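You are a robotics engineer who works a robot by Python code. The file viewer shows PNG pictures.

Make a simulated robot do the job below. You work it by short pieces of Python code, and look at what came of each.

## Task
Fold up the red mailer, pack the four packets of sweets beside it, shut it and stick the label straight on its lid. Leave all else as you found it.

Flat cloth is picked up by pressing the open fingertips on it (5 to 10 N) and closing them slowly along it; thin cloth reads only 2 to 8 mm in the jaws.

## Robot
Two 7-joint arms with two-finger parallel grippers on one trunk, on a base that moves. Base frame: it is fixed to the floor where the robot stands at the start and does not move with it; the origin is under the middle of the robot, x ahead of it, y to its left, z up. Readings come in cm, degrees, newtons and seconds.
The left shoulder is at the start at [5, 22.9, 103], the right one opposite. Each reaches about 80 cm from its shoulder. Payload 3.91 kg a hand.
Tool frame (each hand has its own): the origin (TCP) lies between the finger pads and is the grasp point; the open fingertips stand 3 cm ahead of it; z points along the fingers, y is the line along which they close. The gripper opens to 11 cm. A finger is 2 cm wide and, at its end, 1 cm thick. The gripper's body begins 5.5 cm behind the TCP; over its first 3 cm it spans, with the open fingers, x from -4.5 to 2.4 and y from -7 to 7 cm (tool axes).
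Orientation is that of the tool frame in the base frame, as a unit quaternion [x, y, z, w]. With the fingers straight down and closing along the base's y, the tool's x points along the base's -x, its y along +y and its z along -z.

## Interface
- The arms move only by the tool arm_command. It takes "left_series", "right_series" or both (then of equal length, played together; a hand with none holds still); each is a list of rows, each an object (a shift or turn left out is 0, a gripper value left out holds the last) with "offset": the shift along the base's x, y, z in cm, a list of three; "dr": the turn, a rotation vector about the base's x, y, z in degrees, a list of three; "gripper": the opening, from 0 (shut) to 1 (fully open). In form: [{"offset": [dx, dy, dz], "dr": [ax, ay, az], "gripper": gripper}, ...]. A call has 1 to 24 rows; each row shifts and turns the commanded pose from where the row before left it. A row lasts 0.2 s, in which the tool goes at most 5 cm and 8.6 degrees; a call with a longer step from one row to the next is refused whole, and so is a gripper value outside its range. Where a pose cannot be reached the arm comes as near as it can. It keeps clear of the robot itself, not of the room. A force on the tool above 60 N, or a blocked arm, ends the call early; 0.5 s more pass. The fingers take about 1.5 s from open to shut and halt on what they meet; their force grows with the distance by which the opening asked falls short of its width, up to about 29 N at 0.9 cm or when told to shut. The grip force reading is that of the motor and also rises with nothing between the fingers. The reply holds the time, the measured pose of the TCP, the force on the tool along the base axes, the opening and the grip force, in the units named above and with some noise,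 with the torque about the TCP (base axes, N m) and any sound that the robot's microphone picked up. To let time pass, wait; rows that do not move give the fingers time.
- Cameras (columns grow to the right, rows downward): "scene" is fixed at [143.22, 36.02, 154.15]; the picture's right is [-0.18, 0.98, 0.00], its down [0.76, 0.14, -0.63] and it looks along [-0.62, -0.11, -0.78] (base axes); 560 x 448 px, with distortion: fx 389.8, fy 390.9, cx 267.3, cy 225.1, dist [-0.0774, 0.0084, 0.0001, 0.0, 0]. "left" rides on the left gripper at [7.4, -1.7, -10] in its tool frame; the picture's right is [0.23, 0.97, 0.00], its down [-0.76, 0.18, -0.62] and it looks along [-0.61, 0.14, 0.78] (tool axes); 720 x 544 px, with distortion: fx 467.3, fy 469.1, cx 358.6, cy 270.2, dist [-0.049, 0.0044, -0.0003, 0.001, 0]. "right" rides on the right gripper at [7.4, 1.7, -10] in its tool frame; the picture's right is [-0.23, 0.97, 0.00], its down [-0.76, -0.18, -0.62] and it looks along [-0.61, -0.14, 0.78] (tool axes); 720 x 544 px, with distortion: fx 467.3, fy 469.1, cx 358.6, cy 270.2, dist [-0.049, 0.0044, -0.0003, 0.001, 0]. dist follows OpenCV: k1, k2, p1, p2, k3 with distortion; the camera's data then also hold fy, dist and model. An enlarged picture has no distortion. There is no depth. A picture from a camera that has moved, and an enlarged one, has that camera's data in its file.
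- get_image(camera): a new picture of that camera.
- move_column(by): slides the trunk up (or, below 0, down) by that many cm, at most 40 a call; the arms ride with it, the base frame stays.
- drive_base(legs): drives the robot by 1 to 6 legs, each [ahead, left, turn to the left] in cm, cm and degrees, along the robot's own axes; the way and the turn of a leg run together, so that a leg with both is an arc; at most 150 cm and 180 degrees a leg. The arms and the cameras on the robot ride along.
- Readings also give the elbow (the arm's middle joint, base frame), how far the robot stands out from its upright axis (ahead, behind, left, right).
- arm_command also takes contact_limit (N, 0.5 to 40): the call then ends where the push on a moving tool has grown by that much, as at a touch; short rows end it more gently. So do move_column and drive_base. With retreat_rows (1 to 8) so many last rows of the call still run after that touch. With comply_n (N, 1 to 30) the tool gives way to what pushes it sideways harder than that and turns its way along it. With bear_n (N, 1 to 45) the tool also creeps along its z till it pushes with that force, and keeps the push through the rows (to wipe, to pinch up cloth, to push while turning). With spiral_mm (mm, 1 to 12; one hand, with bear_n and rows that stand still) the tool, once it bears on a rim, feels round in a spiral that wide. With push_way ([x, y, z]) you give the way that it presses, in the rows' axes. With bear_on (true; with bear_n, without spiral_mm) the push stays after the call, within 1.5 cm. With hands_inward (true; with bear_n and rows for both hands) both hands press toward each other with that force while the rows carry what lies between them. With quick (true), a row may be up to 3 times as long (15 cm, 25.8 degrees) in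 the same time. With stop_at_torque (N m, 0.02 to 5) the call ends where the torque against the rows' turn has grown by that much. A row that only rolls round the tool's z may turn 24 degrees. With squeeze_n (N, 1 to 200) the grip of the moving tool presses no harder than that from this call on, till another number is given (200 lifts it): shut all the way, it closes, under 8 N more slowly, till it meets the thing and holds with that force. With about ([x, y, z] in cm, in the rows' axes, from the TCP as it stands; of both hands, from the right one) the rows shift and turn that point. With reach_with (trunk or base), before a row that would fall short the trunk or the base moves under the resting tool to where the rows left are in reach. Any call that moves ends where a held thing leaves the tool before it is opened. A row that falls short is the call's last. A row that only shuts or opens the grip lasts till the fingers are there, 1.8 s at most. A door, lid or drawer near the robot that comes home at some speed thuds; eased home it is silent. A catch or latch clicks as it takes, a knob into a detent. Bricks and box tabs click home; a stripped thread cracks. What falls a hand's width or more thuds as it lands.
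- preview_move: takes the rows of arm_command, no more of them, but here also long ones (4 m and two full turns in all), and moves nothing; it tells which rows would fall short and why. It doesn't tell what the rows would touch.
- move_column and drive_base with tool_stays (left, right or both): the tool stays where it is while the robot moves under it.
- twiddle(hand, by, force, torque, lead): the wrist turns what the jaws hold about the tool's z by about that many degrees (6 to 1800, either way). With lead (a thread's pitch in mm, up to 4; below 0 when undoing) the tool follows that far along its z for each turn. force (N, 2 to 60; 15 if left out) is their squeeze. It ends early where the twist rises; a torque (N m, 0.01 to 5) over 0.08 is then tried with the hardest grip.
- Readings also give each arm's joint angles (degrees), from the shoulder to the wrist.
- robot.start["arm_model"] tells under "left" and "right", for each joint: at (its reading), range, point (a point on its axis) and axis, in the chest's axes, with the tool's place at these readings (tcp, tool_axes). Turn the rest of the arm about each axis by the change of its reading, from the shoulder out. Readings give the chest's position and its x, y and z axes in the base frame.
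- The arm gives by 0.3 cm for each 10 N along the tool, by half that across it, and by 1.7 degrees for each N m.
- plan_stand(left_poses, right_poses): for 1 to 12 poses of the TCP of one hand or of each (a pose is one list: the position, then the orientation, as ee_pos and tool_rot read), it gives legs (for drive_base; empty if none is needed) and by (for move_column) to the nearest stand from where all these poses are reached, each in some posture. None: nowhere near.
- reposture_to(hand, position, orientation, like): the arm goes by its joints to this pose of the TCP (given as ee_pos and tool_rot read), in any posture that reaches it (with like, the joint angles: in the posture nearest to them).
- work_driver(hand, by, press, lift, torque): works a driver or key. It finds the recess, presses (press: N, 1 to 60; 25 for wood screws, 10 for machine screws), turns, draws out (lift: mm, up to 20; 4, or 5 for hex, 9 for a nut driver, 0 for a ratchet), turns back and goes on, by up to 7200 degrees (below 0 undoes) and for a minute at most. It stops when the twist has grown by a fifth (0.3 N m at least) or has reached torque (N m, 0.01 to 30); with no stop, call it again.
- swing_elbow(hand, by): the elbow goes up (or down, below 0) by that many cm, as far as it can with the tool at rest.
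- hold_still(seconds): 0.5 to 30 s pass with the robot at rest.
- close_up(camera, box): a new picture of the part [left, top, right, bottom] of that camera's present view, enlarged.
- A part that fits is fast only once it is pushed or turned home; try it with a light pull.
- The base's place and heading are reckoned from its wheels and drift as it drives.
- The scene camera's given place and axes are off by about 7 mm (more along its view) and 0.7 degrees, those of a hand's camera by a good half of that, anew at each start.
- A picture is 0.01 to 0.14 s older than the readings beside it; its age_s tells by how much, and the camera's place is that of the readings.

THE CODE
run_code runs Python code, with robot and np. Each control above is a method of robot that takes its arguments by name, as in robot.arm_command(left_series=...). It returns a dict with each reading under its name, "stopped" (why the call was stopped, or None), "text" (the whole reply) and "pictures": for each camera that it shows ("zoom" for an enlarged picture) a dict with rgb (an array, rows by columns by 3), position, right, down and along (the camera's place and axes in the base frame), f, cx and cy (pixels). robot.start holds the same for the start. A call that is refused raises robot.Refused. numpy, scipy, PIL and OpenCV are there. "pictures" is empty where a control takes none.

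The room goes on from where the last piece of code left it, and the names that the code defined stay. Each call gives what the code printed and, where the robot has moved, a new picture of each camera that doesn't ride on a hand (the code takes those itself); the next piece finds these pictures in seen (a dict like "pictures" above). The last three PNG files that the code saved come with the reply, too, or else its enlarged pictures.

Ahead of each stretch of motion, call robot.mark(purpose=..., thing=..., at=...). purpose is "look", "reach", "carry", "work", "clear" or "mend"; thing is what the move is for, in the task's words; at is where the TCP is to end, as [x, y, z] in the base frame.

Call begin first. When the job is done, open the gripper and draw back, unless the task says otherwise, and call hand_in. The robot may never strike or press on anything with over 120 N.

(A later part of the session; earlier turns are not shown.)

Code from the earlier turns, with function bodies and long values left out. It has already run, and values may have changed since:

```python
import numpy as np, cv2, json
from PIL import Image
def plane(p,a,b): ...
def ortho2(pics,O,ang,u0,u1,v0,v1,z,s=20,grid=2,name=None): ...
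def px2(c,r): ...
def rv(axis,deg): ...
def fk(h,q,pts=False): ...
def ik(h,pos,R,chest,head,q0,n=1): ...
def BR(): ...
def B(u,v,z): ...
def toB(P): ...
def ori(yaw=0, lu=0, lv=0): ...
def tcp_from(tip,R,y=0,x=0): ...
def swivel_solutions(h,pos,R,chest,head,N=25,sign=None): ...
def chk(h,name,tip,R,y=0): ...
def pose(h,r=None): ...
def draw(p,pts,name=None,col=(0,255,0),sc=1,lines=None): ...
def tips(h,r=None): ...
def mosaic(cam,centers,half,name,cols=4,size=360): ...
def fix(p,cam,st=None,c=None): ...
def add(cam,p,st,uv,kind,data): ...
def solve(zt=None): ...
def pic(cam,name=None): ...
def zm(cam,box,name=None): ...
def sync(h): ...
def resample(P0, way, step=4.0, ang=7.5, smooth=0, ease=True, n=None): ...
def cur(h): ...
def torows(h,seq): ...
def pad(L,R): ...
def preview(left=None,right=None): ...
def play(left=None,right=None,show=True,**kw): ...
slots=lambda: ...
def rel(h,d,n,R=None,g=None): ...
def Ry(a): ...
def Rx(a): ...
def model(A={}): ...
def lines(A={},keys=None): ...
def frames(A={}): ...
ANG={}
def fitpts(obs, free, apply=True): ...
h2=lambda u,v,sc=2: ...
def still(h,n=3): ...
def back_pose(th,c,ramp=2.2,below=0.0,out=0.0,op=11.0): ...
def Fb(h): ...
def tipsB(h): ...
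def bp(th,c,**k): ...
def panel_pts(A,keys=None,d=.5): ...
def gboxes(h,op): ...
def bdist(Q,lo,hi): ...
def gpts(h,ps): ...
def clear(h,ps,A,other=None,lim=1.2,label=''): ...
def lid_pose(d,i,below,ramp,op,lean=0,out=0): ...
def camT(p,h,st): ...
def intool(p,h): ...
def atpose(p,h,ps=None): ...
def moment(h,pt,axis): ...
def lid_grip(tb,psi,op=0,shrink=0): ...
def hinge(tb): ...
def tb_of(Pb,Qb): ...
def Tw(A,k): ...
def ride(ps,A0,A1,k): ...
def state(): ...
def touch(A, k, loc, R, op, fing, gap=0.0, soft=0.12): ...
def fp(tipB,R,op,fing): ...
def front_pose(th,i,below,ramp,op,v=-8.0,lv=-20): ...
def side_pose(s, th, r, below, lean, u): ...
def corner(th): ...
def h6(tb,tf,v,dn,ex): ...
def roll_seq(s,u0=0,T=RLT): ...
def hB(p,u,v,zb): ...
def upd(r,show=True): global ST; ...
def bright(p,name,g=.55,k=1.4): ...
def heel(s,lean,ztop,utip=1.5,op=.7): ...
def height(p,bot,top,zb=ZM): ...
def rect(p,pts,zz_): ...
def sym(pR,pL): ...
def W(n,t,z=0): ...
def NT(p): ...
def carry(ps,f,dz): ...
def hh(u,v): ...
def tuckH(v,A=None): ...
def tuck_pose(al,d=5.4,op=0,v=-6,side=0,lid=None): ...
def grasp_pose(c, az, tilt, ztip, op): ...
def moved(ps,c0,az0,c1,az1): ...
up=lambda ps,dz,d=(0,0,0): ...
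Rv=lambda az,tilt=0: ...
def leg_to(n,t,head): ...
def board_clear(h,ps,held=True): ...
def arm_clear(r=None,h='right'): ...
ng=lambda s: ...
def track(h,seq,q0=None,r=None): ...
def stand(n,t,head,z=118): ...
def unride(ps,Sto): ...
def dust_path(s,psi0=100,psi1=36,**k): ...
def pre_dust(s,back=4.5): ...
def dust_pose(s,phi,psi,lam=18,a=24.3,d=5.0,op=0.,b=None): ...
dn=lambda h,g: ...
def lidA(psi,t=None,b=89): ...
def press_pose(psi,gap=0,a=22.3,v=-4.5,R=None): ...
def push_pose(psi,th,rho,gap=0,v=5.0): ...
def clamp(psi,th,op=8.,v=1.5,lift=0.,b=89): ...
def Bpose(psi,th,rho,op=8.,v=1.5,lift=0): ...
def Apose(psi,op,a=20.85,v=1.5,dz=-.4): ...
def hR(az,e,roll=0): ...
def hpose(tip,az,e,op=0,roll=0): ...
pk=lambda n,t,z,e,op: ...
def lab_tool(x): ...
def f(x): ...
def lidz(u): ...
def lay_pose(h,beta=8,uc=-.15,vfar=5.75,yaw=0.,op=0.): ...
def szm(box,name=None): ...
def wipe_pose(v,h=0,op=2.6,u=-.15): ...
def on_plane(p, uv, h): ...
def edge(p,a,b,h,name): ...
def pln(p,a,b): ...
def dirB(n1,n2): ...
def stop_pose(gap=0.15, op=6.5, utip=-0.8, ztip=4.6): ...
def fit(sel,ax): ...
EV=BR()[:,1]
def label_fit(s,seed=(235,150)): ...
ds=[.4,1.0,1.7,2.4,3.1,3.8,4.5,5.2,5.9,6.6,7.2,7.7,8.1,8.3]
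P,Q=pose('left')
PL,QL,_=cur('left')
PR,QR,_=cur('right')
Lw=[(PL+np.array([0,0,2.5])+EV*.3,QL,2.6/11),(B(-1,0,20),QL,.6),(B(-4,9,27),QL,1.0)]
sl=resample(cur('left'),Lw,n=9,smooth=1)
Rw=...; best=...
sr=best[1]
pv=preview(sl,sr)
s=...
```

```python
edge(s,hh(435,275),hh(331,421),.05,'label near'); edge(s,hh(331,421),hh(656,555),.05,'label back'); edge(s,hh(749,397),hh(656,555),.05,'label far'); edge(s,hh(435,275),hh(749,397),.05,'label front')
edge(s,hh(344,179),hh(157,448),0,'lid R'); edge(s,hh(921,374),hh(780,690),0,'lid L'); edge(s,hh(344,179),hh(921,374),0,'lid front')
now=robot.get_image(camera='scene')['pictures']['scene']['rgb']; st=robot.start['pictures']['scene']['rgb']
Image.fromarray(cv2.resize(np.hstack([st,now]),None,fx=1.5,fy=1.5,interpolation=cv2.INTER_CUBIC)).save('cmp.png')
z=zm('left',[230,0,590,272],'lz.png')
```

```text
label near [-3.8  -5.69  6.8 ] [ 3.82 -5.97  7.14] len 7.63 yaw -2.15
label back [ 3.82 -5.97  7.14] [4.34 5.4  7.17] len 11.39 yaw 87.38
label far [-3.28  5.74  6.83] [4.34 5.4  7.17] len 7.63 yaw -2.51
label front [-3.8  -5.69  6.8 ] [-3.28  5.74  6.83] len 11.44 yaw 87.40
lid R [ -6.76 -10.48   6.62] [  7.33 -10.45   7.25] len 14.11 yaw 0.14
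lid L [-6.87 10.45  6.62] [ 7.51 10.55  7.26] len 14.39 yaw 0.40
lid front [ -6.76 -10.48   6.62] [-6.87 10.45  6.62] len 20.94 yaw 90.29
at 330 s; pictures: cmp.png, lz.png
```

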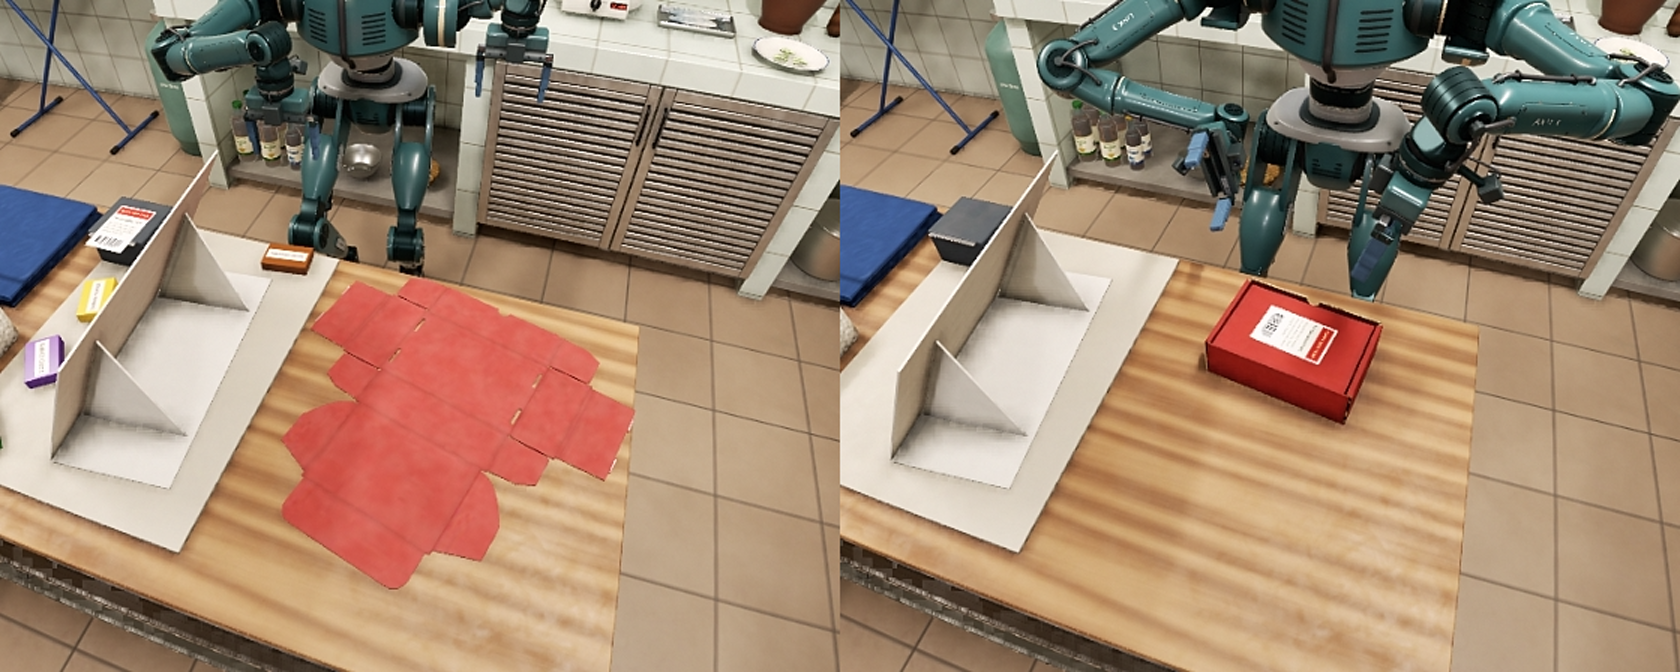

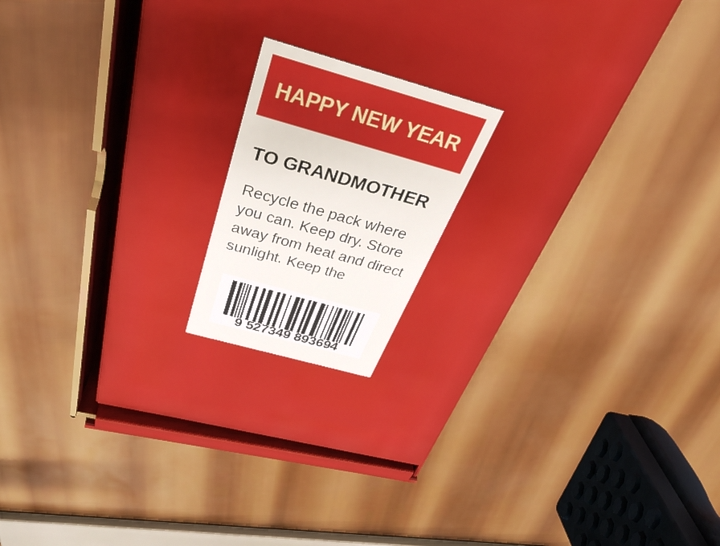

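Request:
hand_in()

```text
Handed in.
```

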